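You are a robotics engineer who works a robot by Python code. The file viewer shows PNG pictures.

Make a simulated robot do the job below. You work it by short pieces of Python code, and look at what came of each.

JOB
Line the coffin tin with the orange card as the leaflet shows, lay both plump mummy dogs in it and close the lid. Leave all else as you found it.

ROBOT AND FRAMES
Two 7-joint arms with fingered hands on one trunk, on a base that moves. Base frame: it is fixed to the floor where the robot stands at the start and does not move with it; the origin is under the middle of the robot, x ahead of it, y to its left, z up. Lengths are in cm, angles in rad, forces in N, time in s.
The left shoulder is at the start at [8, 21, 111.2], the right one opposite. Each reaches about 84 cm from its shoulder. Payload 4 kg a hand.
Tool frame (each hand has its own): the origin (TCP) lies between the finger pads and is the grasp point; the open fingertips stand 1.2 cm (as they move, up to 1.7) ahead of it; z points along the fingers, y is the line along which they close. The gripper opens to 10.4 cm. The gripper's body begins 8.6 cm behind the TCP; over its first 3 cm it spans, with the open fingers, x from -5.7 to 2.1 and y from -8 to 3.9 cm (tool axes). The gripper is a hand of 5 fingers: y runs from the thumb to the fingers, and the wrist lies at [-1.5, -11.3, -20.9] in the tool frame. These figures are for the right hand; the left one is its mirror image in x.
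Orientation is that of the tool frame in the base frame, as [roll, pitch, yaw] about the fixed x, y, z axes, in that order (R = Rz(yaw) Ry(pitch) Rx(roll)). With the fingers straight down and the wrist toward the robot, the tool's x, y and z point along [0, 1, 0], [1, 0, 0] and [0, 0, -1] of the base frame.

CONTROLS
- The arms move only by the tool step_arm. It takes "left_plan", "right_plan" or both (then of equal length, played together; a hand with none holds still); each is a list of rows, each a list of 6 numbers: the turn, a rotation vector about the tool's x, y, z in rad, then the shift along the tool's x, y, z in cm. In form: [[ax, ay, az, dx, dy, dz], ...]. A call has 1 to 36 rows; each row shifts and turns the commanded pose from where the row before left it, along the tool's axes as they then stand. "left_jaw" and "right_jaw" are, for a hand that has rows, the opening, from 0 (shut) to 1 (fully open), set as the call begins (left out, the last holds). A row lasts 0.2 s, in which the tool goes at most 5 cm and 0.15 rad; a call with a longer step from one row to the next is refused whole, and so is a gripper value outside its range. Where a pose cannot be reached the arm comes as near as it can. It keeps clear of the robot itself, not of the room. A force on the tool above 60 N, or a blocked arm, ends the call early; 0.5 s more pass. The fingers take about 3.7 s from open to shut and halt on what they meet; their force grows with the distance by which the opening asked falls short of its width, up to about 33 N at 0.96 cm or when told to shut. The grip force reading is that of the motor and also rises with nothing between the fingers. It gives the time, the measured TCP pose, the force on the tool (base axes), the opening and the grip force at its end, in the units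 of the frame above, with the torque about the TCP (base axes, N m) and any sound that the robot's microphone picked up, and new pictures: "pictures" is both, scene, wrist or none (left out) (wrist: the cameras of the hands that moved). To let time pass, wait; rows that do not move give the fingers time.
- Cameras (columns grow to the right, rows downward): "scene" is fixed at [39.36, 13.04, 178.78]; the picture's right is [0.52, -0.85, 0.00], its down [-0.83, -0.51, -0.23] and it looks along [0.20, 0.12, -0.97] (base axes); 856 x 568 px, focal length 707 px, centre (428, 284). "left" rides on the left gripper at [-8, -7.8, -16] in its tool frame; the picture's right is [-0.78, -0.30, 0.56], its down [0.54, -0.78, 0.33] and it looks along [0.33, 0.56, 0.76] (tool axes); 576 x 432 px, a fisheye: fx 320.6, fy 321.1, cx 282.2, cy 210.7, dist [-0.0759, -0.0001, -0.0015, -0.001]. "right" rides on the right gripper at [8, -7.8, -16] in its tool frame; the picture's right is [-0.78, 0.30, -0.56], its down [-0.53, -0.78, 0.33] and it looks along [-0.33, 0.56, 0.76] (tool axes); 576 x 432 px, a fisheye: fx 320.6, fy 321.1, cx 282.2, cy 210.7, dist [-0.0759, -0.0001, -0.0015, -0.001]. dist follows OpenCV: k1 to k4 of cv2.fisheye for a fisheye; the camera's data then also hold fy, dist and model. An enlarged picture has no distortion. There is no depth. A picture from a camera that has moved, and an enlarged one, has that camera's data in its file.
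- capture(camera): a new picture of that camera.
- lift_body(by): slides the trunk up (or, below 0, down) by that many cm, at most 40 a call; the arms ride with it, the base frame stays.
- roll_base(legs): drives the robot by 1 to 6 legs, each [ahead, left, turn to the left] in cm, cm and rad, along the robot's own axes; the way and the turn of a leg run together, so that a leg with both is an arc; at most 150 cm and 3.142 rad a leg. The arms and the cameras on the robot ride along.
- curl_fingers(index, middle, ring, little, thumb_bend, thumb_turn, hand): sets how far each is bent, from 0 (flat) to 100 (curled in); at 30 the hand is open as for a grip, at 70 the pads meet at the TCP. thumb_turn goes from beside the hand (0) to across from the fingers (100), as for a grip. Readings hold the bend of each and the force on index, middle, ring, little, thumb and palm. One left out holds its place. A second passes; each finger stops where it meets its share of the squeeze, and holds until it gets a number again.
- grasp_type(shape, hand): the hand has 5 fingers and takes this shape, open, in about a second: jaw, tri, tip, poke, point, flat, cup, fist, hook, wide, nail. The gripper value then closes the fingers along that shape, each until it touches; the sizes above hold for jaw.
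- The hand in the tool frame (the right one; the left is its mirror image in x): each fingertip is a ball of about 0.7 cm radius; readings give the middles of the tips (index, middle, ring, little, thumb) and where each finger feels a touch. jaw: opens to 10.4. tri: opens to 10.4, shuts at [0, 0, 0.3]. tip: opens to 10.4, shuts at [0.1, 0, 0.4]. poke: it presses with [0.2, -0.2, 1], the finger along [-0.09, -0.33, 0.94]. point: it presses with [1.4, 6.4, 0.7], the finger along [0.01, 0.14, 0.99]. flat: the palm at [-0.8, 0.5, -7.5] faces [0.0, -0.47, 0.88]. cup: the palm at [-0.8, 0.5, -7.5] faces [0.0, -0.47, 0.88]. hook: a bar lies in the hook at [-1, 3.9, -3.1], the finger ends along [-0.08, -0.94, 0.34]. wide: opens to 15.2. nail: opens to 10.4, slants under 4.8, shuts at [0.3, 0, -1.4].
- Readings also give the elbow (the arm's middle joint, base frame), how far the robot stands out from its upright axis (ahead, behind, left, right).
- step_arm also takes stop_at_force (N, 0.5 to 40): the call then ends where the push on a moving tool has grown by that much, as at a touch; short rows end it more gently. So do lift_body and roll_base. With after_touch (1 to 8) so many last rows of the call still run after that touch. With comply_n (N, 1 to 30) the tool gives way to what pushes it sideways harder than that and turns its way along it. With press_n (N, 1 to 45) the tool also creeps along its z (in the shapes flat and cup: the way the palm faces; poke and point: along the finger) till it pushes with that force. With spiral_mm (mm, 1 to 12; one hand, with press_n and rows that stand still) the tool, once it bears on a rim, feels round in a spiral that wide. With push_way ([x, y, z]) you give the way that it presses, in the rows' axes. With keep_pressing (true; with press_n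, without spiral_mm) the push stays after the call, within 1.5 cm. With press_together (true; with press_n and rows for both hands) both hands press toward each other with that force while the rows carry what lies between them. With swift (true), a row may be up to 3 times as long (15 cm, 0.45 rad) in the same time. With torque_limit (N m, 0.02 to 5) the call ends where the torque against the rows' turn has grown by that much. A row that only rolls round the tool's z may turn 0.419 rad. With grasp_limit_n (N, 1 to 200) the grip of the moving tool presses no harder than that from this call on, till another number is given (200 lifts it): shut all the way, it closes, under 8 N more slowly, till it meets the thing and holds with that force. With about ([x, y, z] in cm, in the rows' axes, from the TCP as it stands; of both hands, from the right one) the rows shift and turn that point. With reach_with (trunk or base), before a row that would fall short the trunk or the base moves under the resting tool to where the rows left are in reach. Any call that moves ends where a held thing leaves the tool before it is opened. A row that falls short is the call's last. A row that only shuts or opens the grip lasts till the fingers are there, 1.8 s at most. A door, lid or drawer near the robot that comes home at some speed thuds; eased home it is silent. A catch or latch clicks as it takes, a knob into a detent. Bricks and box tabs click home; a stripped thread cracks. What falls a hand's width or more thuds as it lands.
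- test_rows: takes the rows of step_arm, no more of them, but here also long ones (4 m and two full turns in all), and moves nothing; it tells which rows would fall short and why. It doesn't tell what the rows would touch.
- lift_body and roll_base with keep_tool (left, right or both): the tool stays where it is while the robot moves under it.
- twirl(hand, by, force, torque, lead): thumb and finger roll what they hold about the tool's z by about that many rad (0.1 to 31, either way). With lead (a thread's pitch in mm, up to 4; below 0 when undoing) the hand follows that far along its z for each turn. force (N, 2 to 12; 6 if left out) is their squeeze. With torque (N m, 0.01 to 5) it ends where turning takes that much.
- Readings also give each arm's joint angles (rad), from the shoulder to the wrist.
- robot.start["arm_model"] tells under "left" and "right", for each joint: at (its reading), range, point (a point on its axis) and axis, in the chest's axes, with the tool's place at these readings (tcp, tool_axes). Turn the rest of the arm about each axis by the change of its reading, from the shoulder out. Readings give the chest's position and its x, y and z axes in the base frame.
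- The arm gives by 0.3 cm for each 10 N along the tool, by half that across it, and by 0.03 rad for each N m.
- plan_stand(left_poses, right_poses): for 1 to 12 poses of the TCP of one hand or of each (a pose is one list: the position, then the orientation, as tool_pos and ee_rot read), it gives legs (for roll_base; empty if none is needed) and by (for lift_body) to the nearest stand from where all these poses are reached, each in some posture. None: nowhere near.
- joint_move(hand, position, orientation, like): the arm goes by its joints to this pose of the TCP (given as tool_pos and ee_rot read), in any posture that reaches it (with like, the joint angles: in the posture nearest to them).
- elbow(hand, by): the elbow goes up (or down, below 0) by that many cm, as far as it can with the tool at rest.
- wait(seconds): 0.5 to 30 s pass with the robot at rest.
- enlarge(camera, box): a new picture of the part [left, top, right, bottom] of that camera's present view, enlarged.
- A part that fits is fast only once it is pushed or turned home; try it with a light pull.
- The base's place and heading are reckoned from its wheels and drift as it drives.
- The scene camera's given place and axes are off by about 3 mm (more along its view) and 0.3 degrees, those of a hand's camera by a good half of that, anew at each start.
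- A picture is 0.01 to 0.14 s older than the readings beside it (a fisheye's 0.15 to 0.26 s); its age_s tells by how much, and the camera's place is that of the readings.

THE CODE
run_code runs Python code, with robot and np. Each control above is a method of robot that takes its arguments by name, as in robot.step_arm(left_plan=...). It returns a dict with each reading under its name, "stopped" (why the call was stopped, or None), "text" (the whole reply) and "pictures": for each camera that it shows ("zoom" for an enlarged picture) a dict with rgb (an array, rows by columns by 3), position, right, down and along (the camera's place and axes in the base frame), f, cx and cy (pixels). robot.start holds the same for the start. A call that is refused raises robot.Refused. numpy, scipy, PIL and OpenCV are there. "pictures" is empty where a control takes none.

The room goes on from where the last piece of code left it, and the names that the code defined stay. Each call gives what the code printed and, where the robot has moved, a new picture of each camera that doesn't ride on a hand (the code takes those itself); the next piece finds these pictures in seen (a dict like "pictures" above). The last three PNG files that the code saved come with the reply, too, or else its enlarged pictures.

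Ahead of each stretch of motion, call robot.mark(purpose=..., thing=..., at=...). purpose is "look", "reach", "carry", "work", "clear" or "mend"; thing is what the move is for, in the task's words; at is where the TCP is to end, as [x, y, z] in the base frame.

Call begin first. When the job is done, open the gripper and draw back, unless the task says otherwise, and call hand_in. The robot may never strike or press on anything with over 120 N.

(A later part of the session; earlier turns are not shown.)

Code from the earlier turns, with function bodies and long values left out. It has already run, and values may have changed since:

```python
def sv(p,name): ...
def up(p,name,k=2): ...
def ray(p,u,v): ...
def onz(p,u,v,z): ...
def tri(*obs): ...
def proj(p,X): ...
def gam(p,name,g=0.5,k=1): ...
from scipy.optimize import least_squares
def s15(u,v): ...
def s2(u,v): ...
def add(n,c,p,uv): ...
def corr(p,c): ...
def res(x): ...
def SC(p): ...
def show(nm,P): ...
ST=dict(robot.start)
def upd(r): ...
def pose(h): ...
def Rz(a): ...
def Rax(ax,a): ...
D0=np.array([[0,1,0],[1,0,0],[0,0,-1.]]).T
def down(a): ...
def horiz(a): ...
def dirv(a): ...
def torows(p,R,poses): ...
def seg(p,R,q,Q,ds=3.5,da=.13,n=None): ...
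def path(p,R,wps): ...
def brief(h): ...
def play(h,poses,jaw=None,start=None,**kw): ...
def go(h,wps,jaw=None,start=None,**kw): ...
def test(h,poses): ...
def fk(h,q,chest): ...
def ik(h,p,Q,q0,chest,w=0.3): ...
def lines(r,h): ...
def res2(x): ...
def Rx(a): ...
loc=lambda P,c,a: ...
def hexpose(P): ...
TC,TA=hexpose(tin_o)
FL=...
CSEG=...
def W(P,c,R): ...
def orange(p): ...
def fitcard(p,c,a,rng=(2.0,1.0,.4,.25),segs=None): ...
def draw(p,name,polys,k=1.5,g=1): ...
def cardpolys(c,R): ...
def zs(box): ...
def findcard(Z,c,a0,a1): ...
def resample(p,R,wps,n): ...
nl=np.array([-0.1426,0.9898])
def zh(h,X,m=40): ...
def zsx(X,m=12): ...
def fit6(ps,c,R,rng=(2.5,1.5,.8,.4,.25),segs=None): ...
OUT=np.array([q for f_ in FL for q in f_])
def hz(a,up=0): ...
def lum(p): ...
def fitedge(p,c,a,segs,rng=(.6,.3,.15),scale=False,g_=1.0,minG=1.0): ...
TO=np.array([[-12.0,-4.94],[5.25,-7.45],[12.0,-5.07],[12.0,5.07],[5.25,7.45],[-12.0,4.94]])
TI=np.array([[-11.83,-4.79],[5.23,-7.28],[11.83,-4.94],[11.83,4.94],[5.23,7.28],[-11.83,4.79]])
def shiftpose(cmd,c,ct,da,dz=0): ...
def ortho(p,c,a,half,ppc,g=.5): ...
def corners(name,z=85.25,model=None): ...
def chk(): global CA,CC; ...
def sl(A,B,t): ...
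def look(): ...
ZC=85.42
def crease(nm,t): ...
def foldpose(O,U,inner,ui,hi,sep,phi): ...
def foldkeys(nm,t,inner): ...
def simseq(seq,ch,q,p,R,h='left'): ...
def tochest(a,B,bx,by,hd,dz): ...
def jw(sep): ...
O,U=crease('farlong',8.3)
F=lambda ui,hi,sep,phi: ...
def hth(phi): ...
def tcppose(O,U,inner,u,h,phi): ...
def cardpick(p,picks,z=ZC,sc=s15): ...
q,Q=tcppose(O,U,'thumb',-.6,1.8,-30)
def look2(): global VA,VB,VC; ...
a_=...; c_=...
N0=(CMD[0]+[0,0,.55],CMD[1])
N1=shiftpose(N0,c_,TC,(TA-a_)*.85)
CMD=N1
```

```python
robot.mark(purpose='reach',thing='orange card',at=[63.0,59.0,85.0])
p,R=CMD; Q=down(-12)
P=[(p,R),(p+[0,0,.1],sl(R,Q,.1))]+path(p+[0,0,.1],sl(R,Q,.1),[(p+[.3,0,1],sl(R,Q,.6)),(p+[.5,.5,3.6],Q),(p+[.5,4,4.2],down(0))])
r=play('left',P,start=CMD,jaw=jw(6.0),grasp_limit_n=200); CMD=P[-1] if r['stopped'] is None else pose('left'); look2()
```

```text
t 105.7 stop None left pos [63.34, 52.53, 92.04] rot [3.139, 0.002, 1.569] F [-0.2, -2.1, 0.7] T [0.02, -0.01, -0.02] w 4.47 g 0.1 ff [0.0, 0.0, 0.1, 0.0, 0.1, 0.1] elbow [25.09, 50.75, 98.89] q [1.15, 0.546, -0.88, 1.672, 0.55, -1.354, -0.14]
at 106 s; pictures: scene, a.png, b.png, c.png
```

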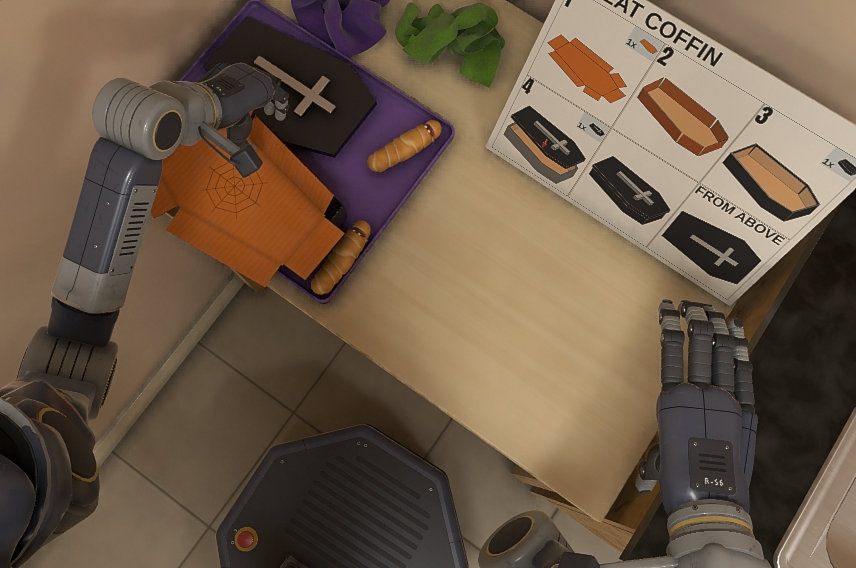

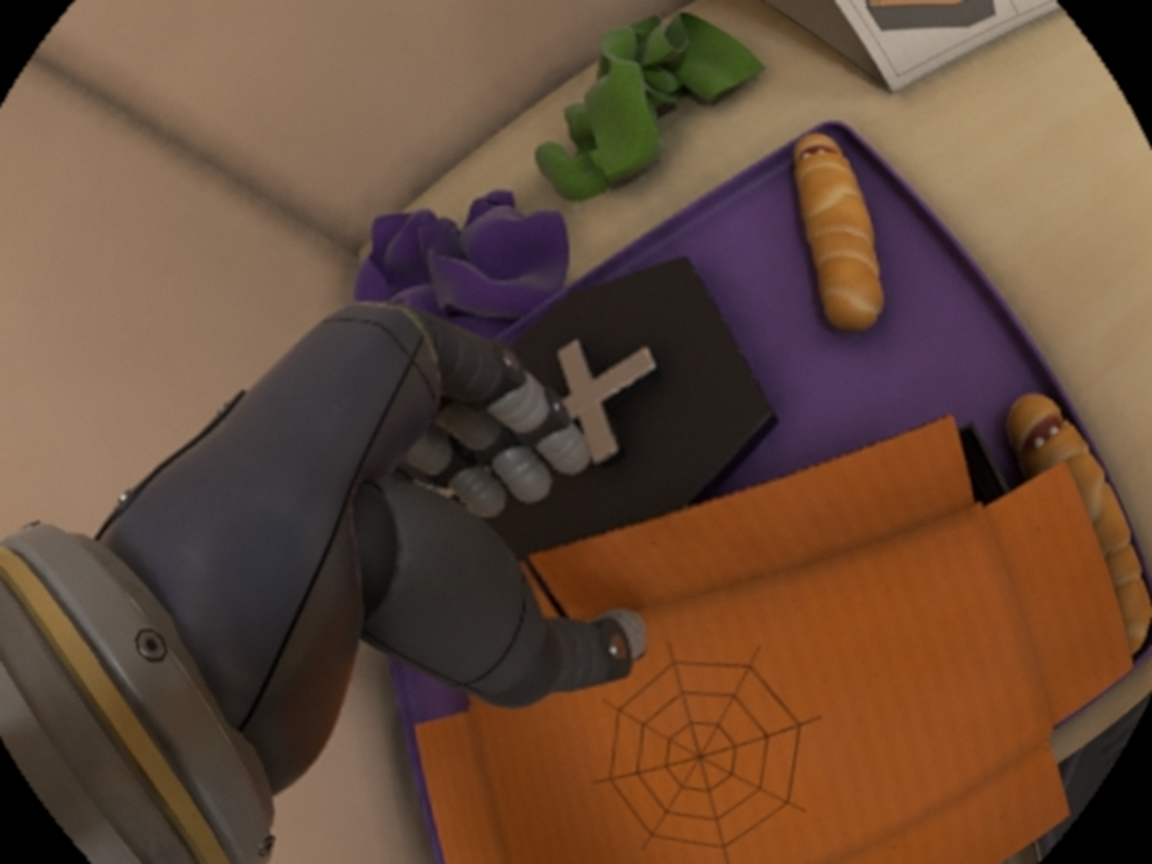

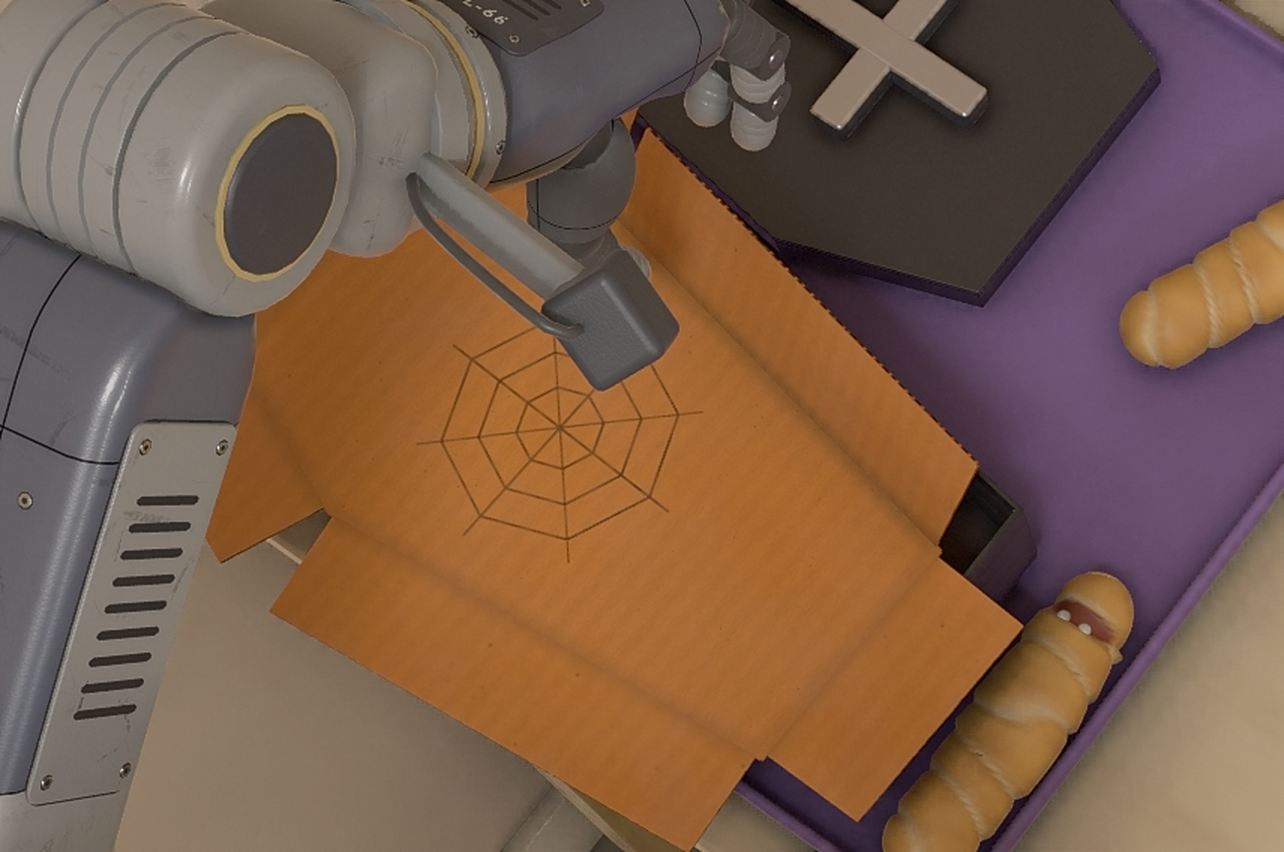

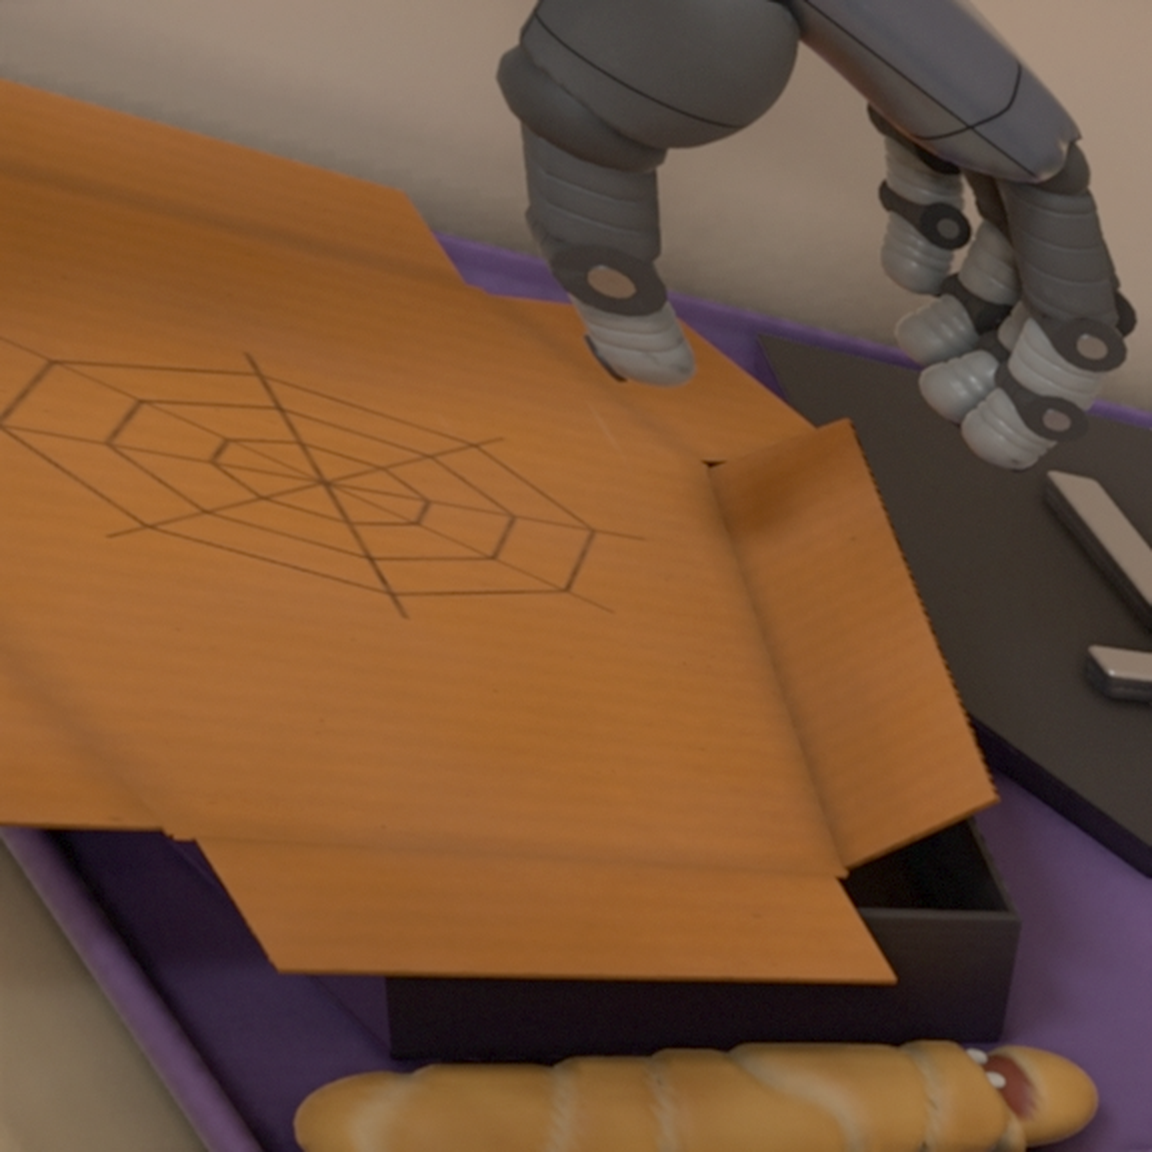

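```python
c_,a_=cardpick(VB,[(1,(1023,625)),(0,(860,822)),(10,(270,611)),(9,(220,562)),((1.1,0),(559,428))])
FLAT=[s for i,s in enumerate(CSEG) if i//3!=1]
CC,CA=fitedge(VB,c_,a_,FLAT,scale=True); print(loc(CC,TC,TA),CA-TA, 'foot',loc(W([-11.56,0],CC,Rz(CA)),TC,TA),'sh',loc(W([5.17,0],CC,Rz(CA)),TC,TA))
def flappt(i,th,c,R):
    k=i//2;a,b=map(np.array,FL[k]);d=(b-a)/np.linalg.norm(b-a);nin=np.array([-d[1],d[0]]);q=OUT[i]+3.8*nin
    return W(np.r_[q-3.8*np.cos(np.radians(th))*nin,3.8*np.sin(np.radians(th))],c,R)[0]
for th in (30,35,40,45): print(th,(proj(VB,flappt(2,th,CC,Rz(CA)))+.5)*1.5-.5,(proj(VA,flappt(2,th,CC,Rz(CA)))+.5)*2-.5)
print((proj(VB,W(TO[0],TC,Rz(TA)))+.5)*1.5-.5)
```

```text
card [55.85 53.04 85.42] 83.77 in tin [[0.99 1.9 ]] -2.34 res 0.11
fit [55.872, 53.078, 85.42] 83.74 sc 1.0055 n 215 / 300 med 0.025 [0.07, 0.0, 0.01, 0.06, -0.04, 0.0, -0.03, 0.01, -0.01, None, -0.01, 0.12, 0.03, -0.01, 0.03]
[[1.03 1.88]] -2.368254740179978 foot [[-10.52   2.36]] sh [[6.2  1.66]]
30 [[999.91 456.47]] [[938.93 404.87]]
35 [[994.84 457.  ]] [[940.34 406.55]]
40 [[989.26 458.2 ]] [[942.02 409.12]]
45 [[983.2  460.06]] [[943.98 412.57]]
[[1022.29  507.41]]
at 106 s; pictures: none, as the robot has not moved
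```

```python
CT=W([1.8,-0.08],np.r_[TC[:2],ZC],Rz(TA))[0]
kl=np.array([-6.2,9.11])+0.78*nl
A0=W(kl,CC,Rz(CA))[0]; A1=W(kl,CT,Rz(TA))[0]; A0[2]=A1[2]=85.15; print(A0,A1)
Q=Rz(2)@Rax([0,1,0],-13)@D0
TH=np.array([0,-5.9,0.2]); tp=lambda X:(X-Q@TH,Q)
nw=W(nl,np.zeros(3),Rz(CA))[0]
robot.mark(purpose='mend',thing='orange card',at=list(map(float,tp(A1)[0])))
P=path(*CMD,[tp(A0+nw*1.0+[0,0,5])+(2.2,),tp(A0+nw*.8+[0,0,1.5])+(1.2,),tp(A0+nw*.6)+(.8,),tp(A0+(A1-A0)*.65)+(.35,)])
t=test('left',P)
if 'every row' in t['text']:
    r=play('left',P,start=CMD,jaw=1.0); CMD=P[-1]; print(ST['left_fingertips']); look2()
def chk2(c,a,rng=(1.2,.6,.3,.15)):
    global CC,CA
    CC,CA=fitedge(VB,c,a,FLAT,rng,scale=True); print(loc(CC,TC,TA),round(CA-TA,2), 'foot',loc(W([-11.56,0],CC,Rz(CA)),TC,TA),'sh',loc(W([5.17,0],CC,Rz(CA)),TC,TA))
    draw(VB,'b.png',cardpolys(CC,Rz(CA))+[(W(TI,TC,Rz(TA)),(0,255,0),True)],g=.7)
chk2(CC+(CT-CC)*.65,CA+1.5)
```

```text
[45.36 47.88 85.15] [47.59 48.09 85.15]
every row is in reach
left fingertips at the last pose, as now bent (base frame): [[55.5, 47.6, 86.8], [55.4, 49.4, 86.9], [55.4, 50.9, 87.3], [55.3, 52.5, 88.5], [49.4, 48.0, 85.6]]
t 110.5 stop None left pos [52.49, 48.29, 86.71] rot [2.916, 0.0, 1.608] F [-0.7, 0.3, -0.4] T [0.0, 0.01, -0.01] w 10.39 g 0.1 ff [0.0, 0.0, 0.0, 0.0, 0.0, 0.1] elbow [18.96, 26.0, 97.1] q [1.501, -0.328, -0.658, 2.014, 0.483, -1.189, -0.946]
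[[-0.67, 5.8, 0.29], [1.15, 5.93, 0.36], [2.74, 5.98, -0.01], [4.28, 5.69, -1.93], [-0.04, -5.84, 0.26]]
fit [57.066, 53.212, 85.42] 87.01 sc 1.0036 n 283 / 300 med 0.034 [0.08, -0.01, 0.02, 0.07, 0.02, 0.06, 0.09, -0.02, 0.1, 0.07, 0.02, 0.06, 0.06, -0.0, 0.03]
[[1.25 0.7 ]] 0.9 foot [[-10.31   0.52]] sh [[6.41 0.78]]
at 111 s; pictures: scene, a.png, c.png, b.png
```

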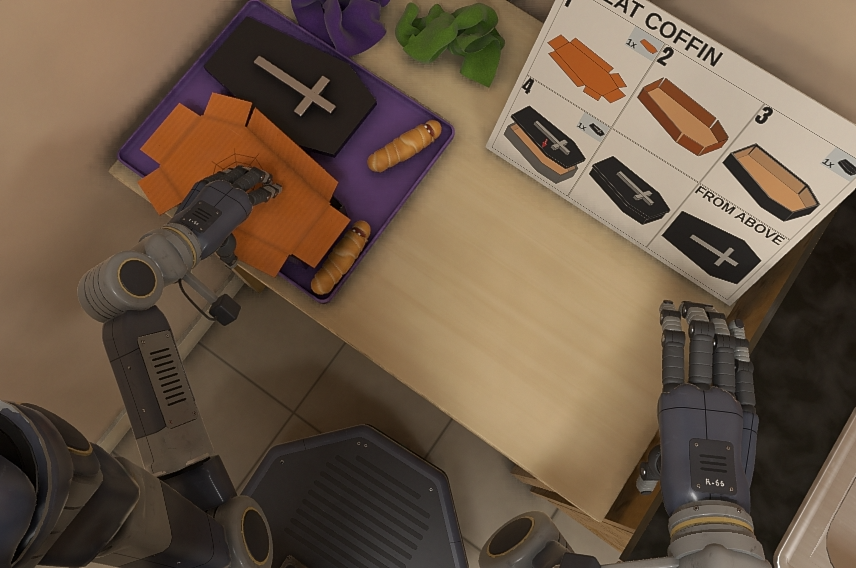

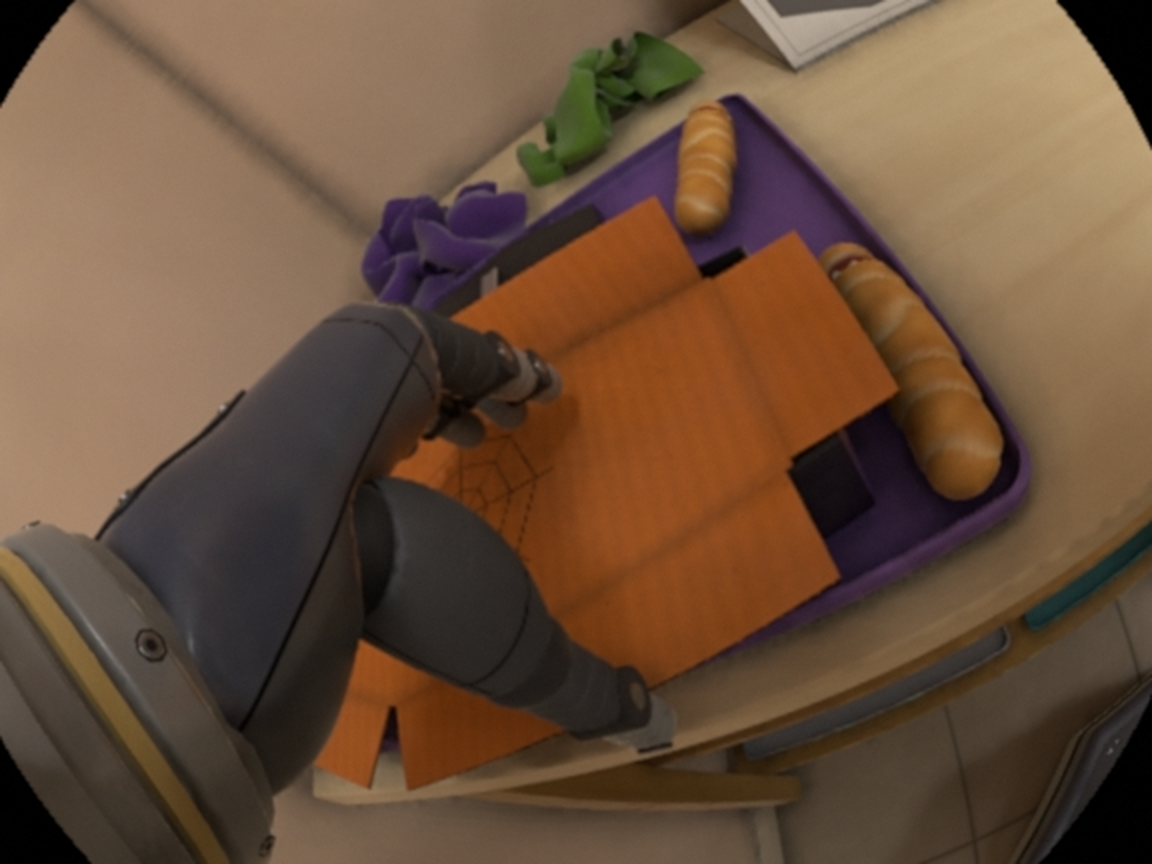

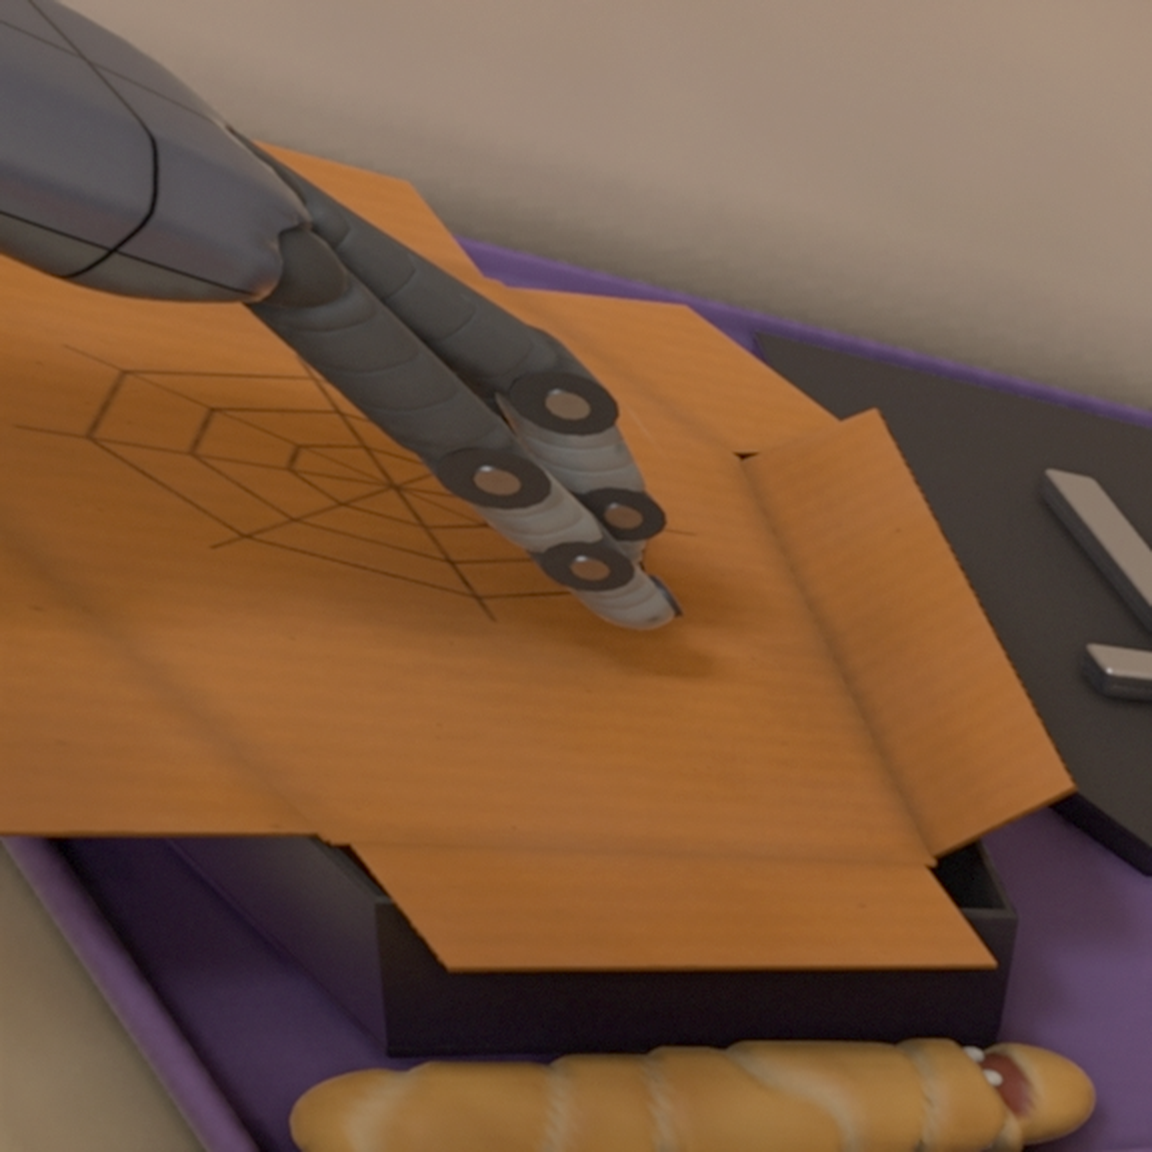

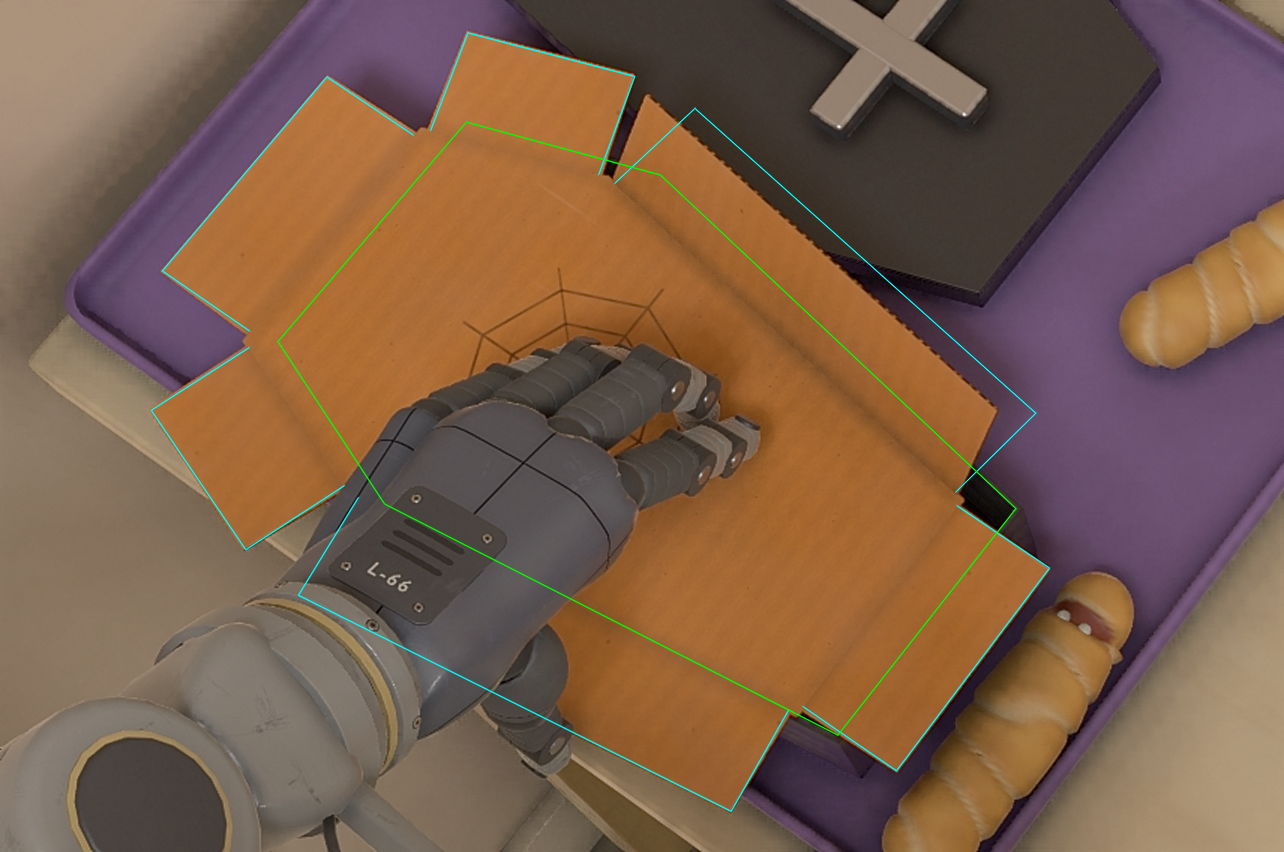

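```python
p,R=pose('left'); th=W(np.array(ST['left_fingertips'][4]),p,R)[0]; thc=CMD[0]+Q@TH
gap=(loc(thc,CC,CA)[0]-np.array([-6.2,9.11]))@nl; print('cmd thumb centre from edge',gap)
kl=np.array([1.1,10.15])+gap*nl; A0=W(kl,CC,Rz(CA))[0]; A0[2]=85.15; nw=W(nl,np.zeros(3),Rz(CA))[0]
A1=A0-nw*0.84
robot.mark(purpose='mend',thing='orange card',at=list(map(float,tp(A1)[0])))
P=path(*CMD,[tp(thc+nw*.7+(A0-thc)*.1)+(1,),tp(A0+nw*.6)+(1.8,),tp(A1)+(.25,)])
r=play('left',P,start=CMD); CMD=P[-1]; look2(); chk2(CC-nw*.8,TA)
```

```text
cmd thumb centre from edge 0.7836883521899539
t 113.1 stop None left pos [52.68, 55.11, 86.62] rot [2.914, -0.001, 1.605] F [0.6, -0.1, -0.2] T [0.04, -0.01, 0.05] w 10.39 g 0.1 ff [0.0, 0.0, 0.1, 0.0, 0.0, 0.0] elbow [19.66, 33.31, 95.36] q [1.511, -0.08, -0.602, 1.878, 0.632, -1.248, -0.918]
fit [57.81, 53.138, 85.42] 85.96 sc 1.0032 n 254 / 300 med 0.016 [0.07, -0.01, 0.03, 0.03, 0.01, 0.1, 0.05, -0.01, 0.11, 0.01, 0.09, None, 0.1, 0.0, 0.04]
[[ 1.22 -0.05]] -0.15 foot [[-10.34  -0.02]] sh [[ 6.39 -0.06]]
at 113 s; pictures: scene, a.png, c.png, b.png
```

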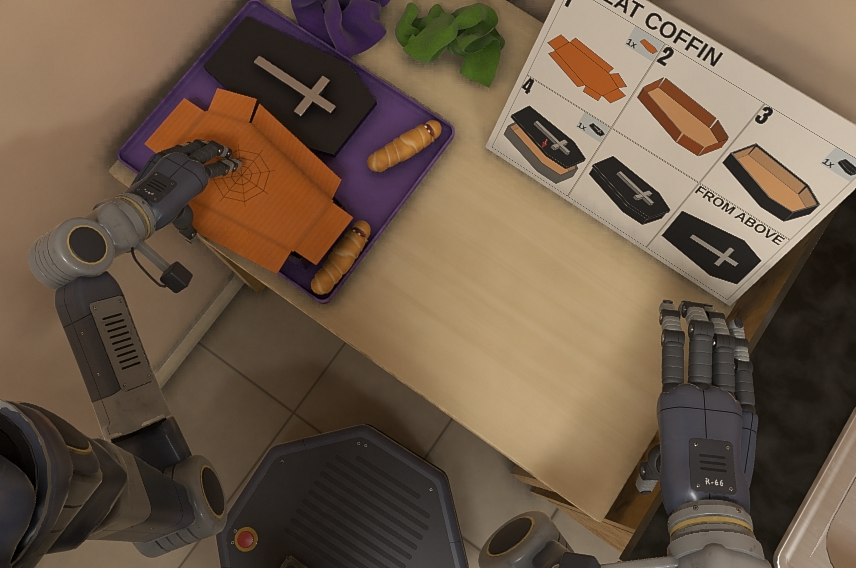

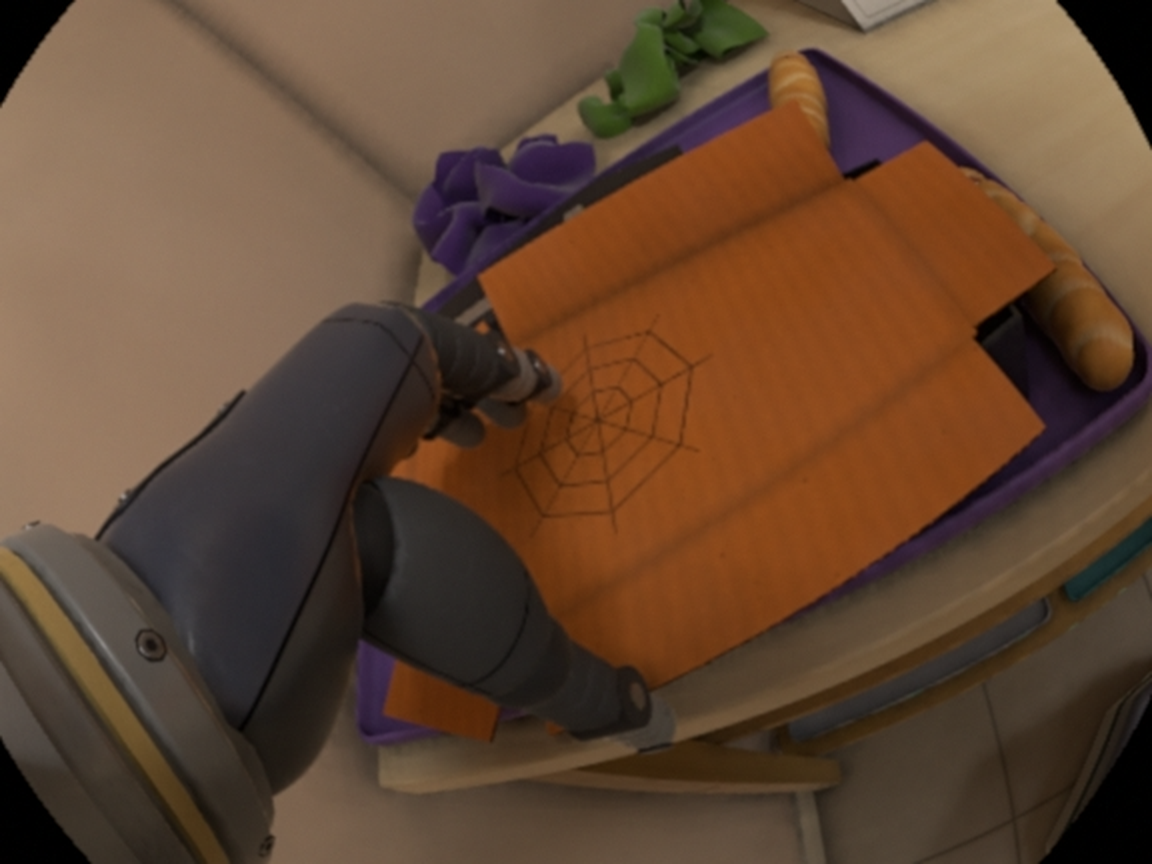

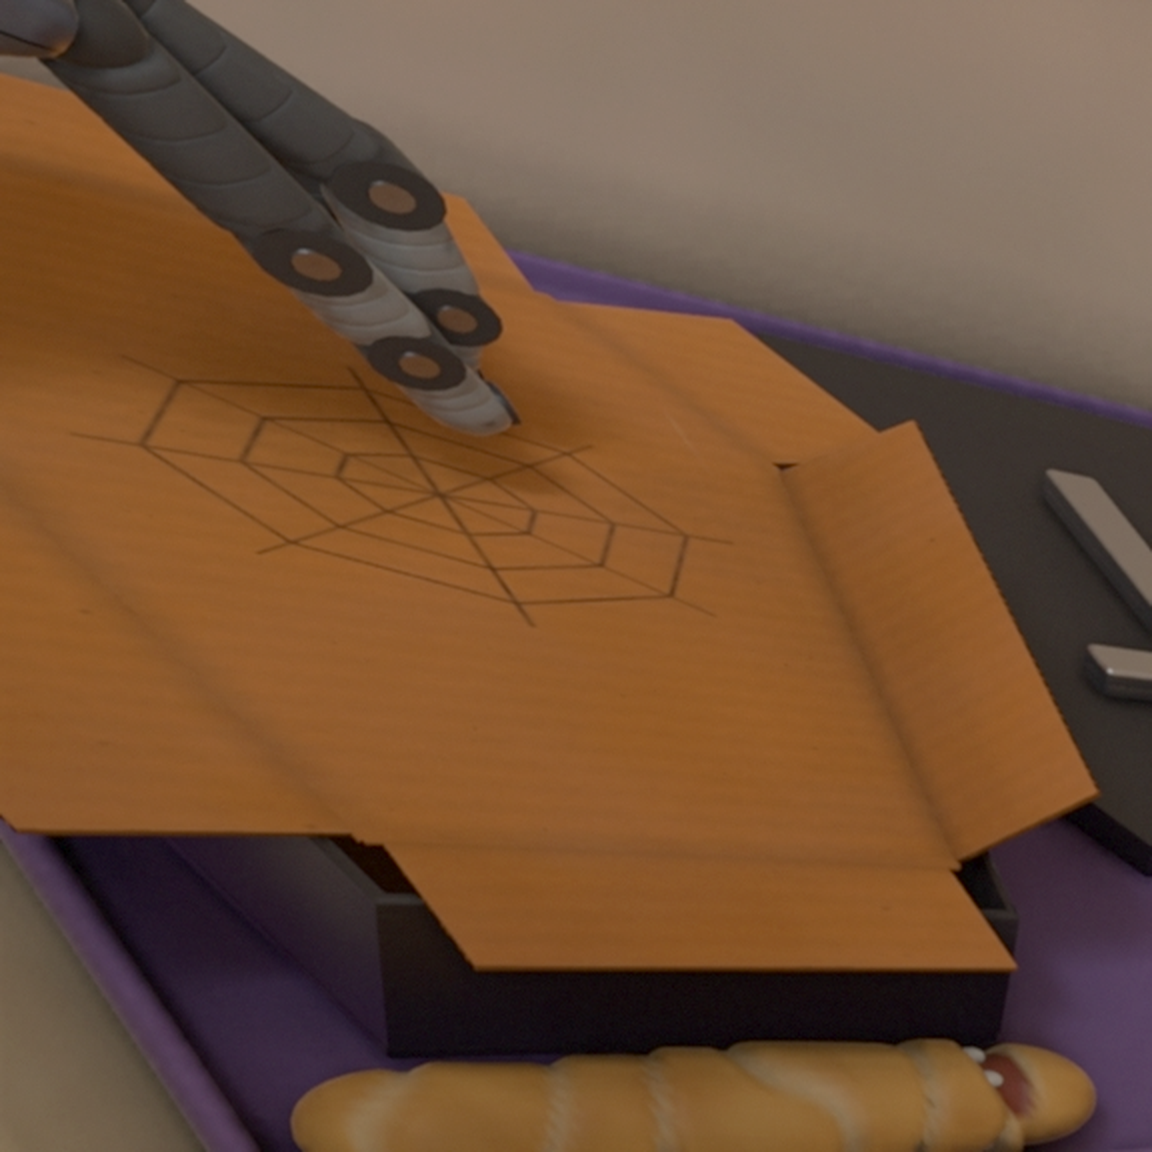

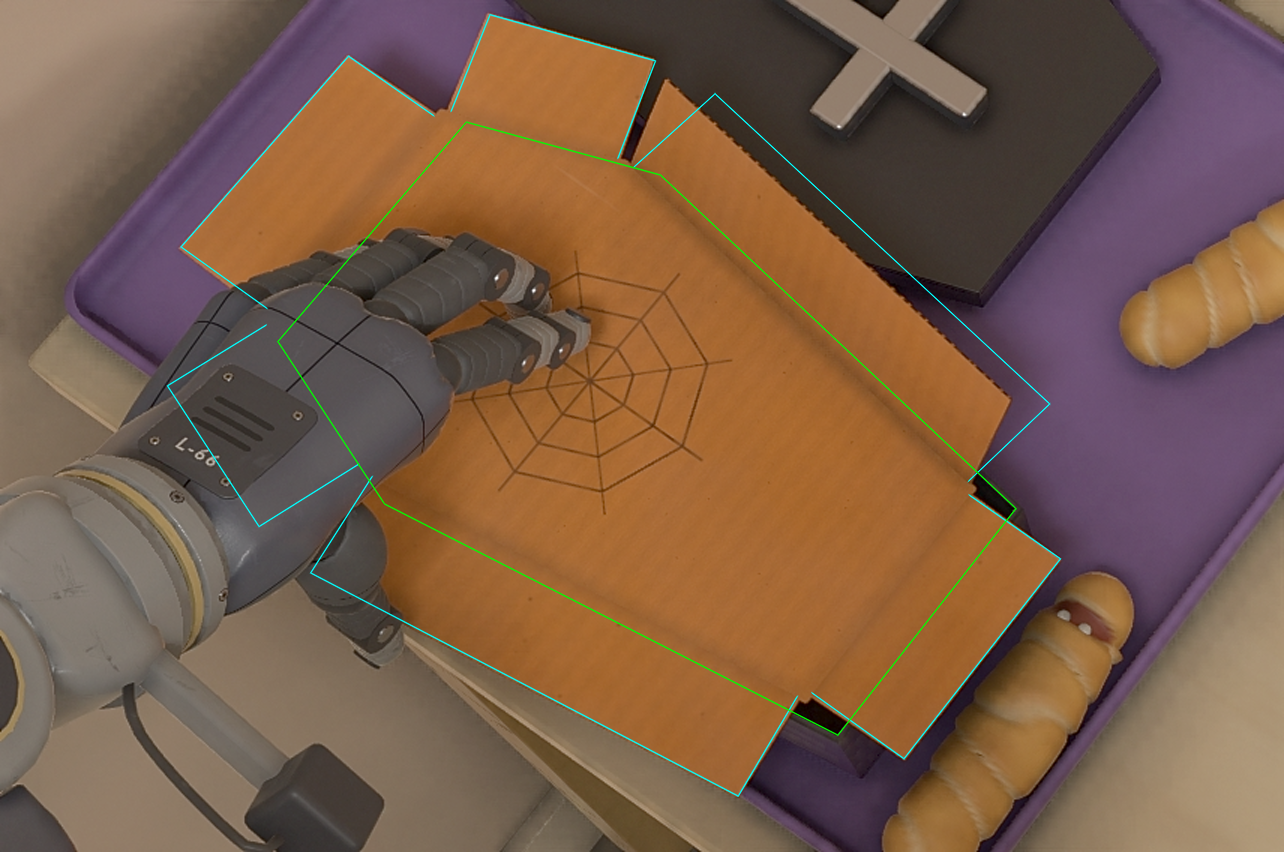

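```python
O,U=crease('foot',4.55-2.8); print(O,U); F=lambda ui,hi,sep,phi: foldpose(O,U,'thumb',ui,hi,sep,phi)
robot.mark(purpose='reach',thing='orange card',at=list(map(float,F(-1.8,.9,7.3,-10)[0])))
p,R=CMD
P0=path(p,R,[(p+[-.8,0,.3],R,1),(p+[-1,0,3.2],R,1.5)])
P=path(*P0[-1],[(p+[0,-3,4.6],Rz(-20)@R,2),F(-1.8,4,7.3,-10)+(2.2,),F(-1.8,1.3,7.3,-10)+(.9,)])
t=test('left',P0+P+[F(-1.8,-2,7.3,-10),F(-.5,-2,2,0)])
if 'every row' in t['text']:
    r=play('left',P0,start=CMD); r=play('left',P,start=P0[-1],jaw=jw(7.3)); CMD=P[-1]; print(ST['left_fingertips'])
    robot.mark(purpose='work',thing='orange card',at=list(map(float,F(-1.8,-.9,7.3,-10)[0])))
    N1=F(-1.8,-.9,7.3,-10)
    r=play('left',seg(*CMD,*N1,ds=.22)+[N1],start=CMD); CMD=N1; print(N1[0],ST['left_fingertips'],ST.get('left_touch')); look2()
```

```text
[54.2  41.8  85.42] [-0.07 -1.    0.  ]
every row is in reach
left fingertips at the last pose, as now bent (base frame): [[53.1, 35.5, 83.6], [54.8, 35.3, 83.5], [56.4, 35.1, 83.9], [58.0, 35.3, 85.8], [54.5, 47.1, 83.7]]
t 114.1 stop None left pos [51.72, 55.1, 89.97] rot [2.914, -0.001, 1.605] F [-0.9, 0.2, 0.5] T [0.01, 0.04, 0.01] w 10.39 g 0.2 ff [0.0, 0.0, 0.0, 0.0, 0.1, 0.0] elbow [19.49, 33.86, 95.32] q [1.508, -0.054, -0.581, 1.977, 0.634, -1.351, -0.853]
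t 118.0 stop None left pos [54.01, 40.18, 87.8] rot [2.962, -0.001, -0.065] F [-0.1, 0.3, 1.0] T [-0.02, 0.01, -0.02] w 5.96 g 0.2 ff [0.1, 0.0, 0.0, 0.0, 0.0, 0.0] elbow [26.95, 52.64, 100.03] q [1.093, 0.621, -0.993, 1.374, 1.354, -1.803, -1.58]
[[-0.54, 3.69, 0.44], [1.01, 3.66, 0.36], [2.75, 3.63, -0.04], [4.21, 3.9, -1.18], [0.02, -3.71, 0.28]]
t 120.9 stop None left pos [54.1, 40.11, 85.9] rot [2.97, -0.006, -0.065] F [0.0, 0.8, 5.9] T [0.24, -0.05, -0.01] w 6.18 g 0.1 ff [0.0, 0.0, 0.0, 0.0, 5.7, 0.1] elbow [26.96, 52.1, 100.0] q [1.093, 0.597, -1.005, 1.337, 1.319, -1.773, -1.63]
[54.08 40.07 85.48] [[-0.54, 3.69, 0.44], [1.01, 3.66, 0.36], [2.75, 3.63, -0.04], [4.21, 3.9, -1.18], [0.14, -3.94, 0.27]] [None, None, None, None, [0.61, -4.18, 1.09]]
at 121 s; pictures: scene, a.png, b.png, c.png
```

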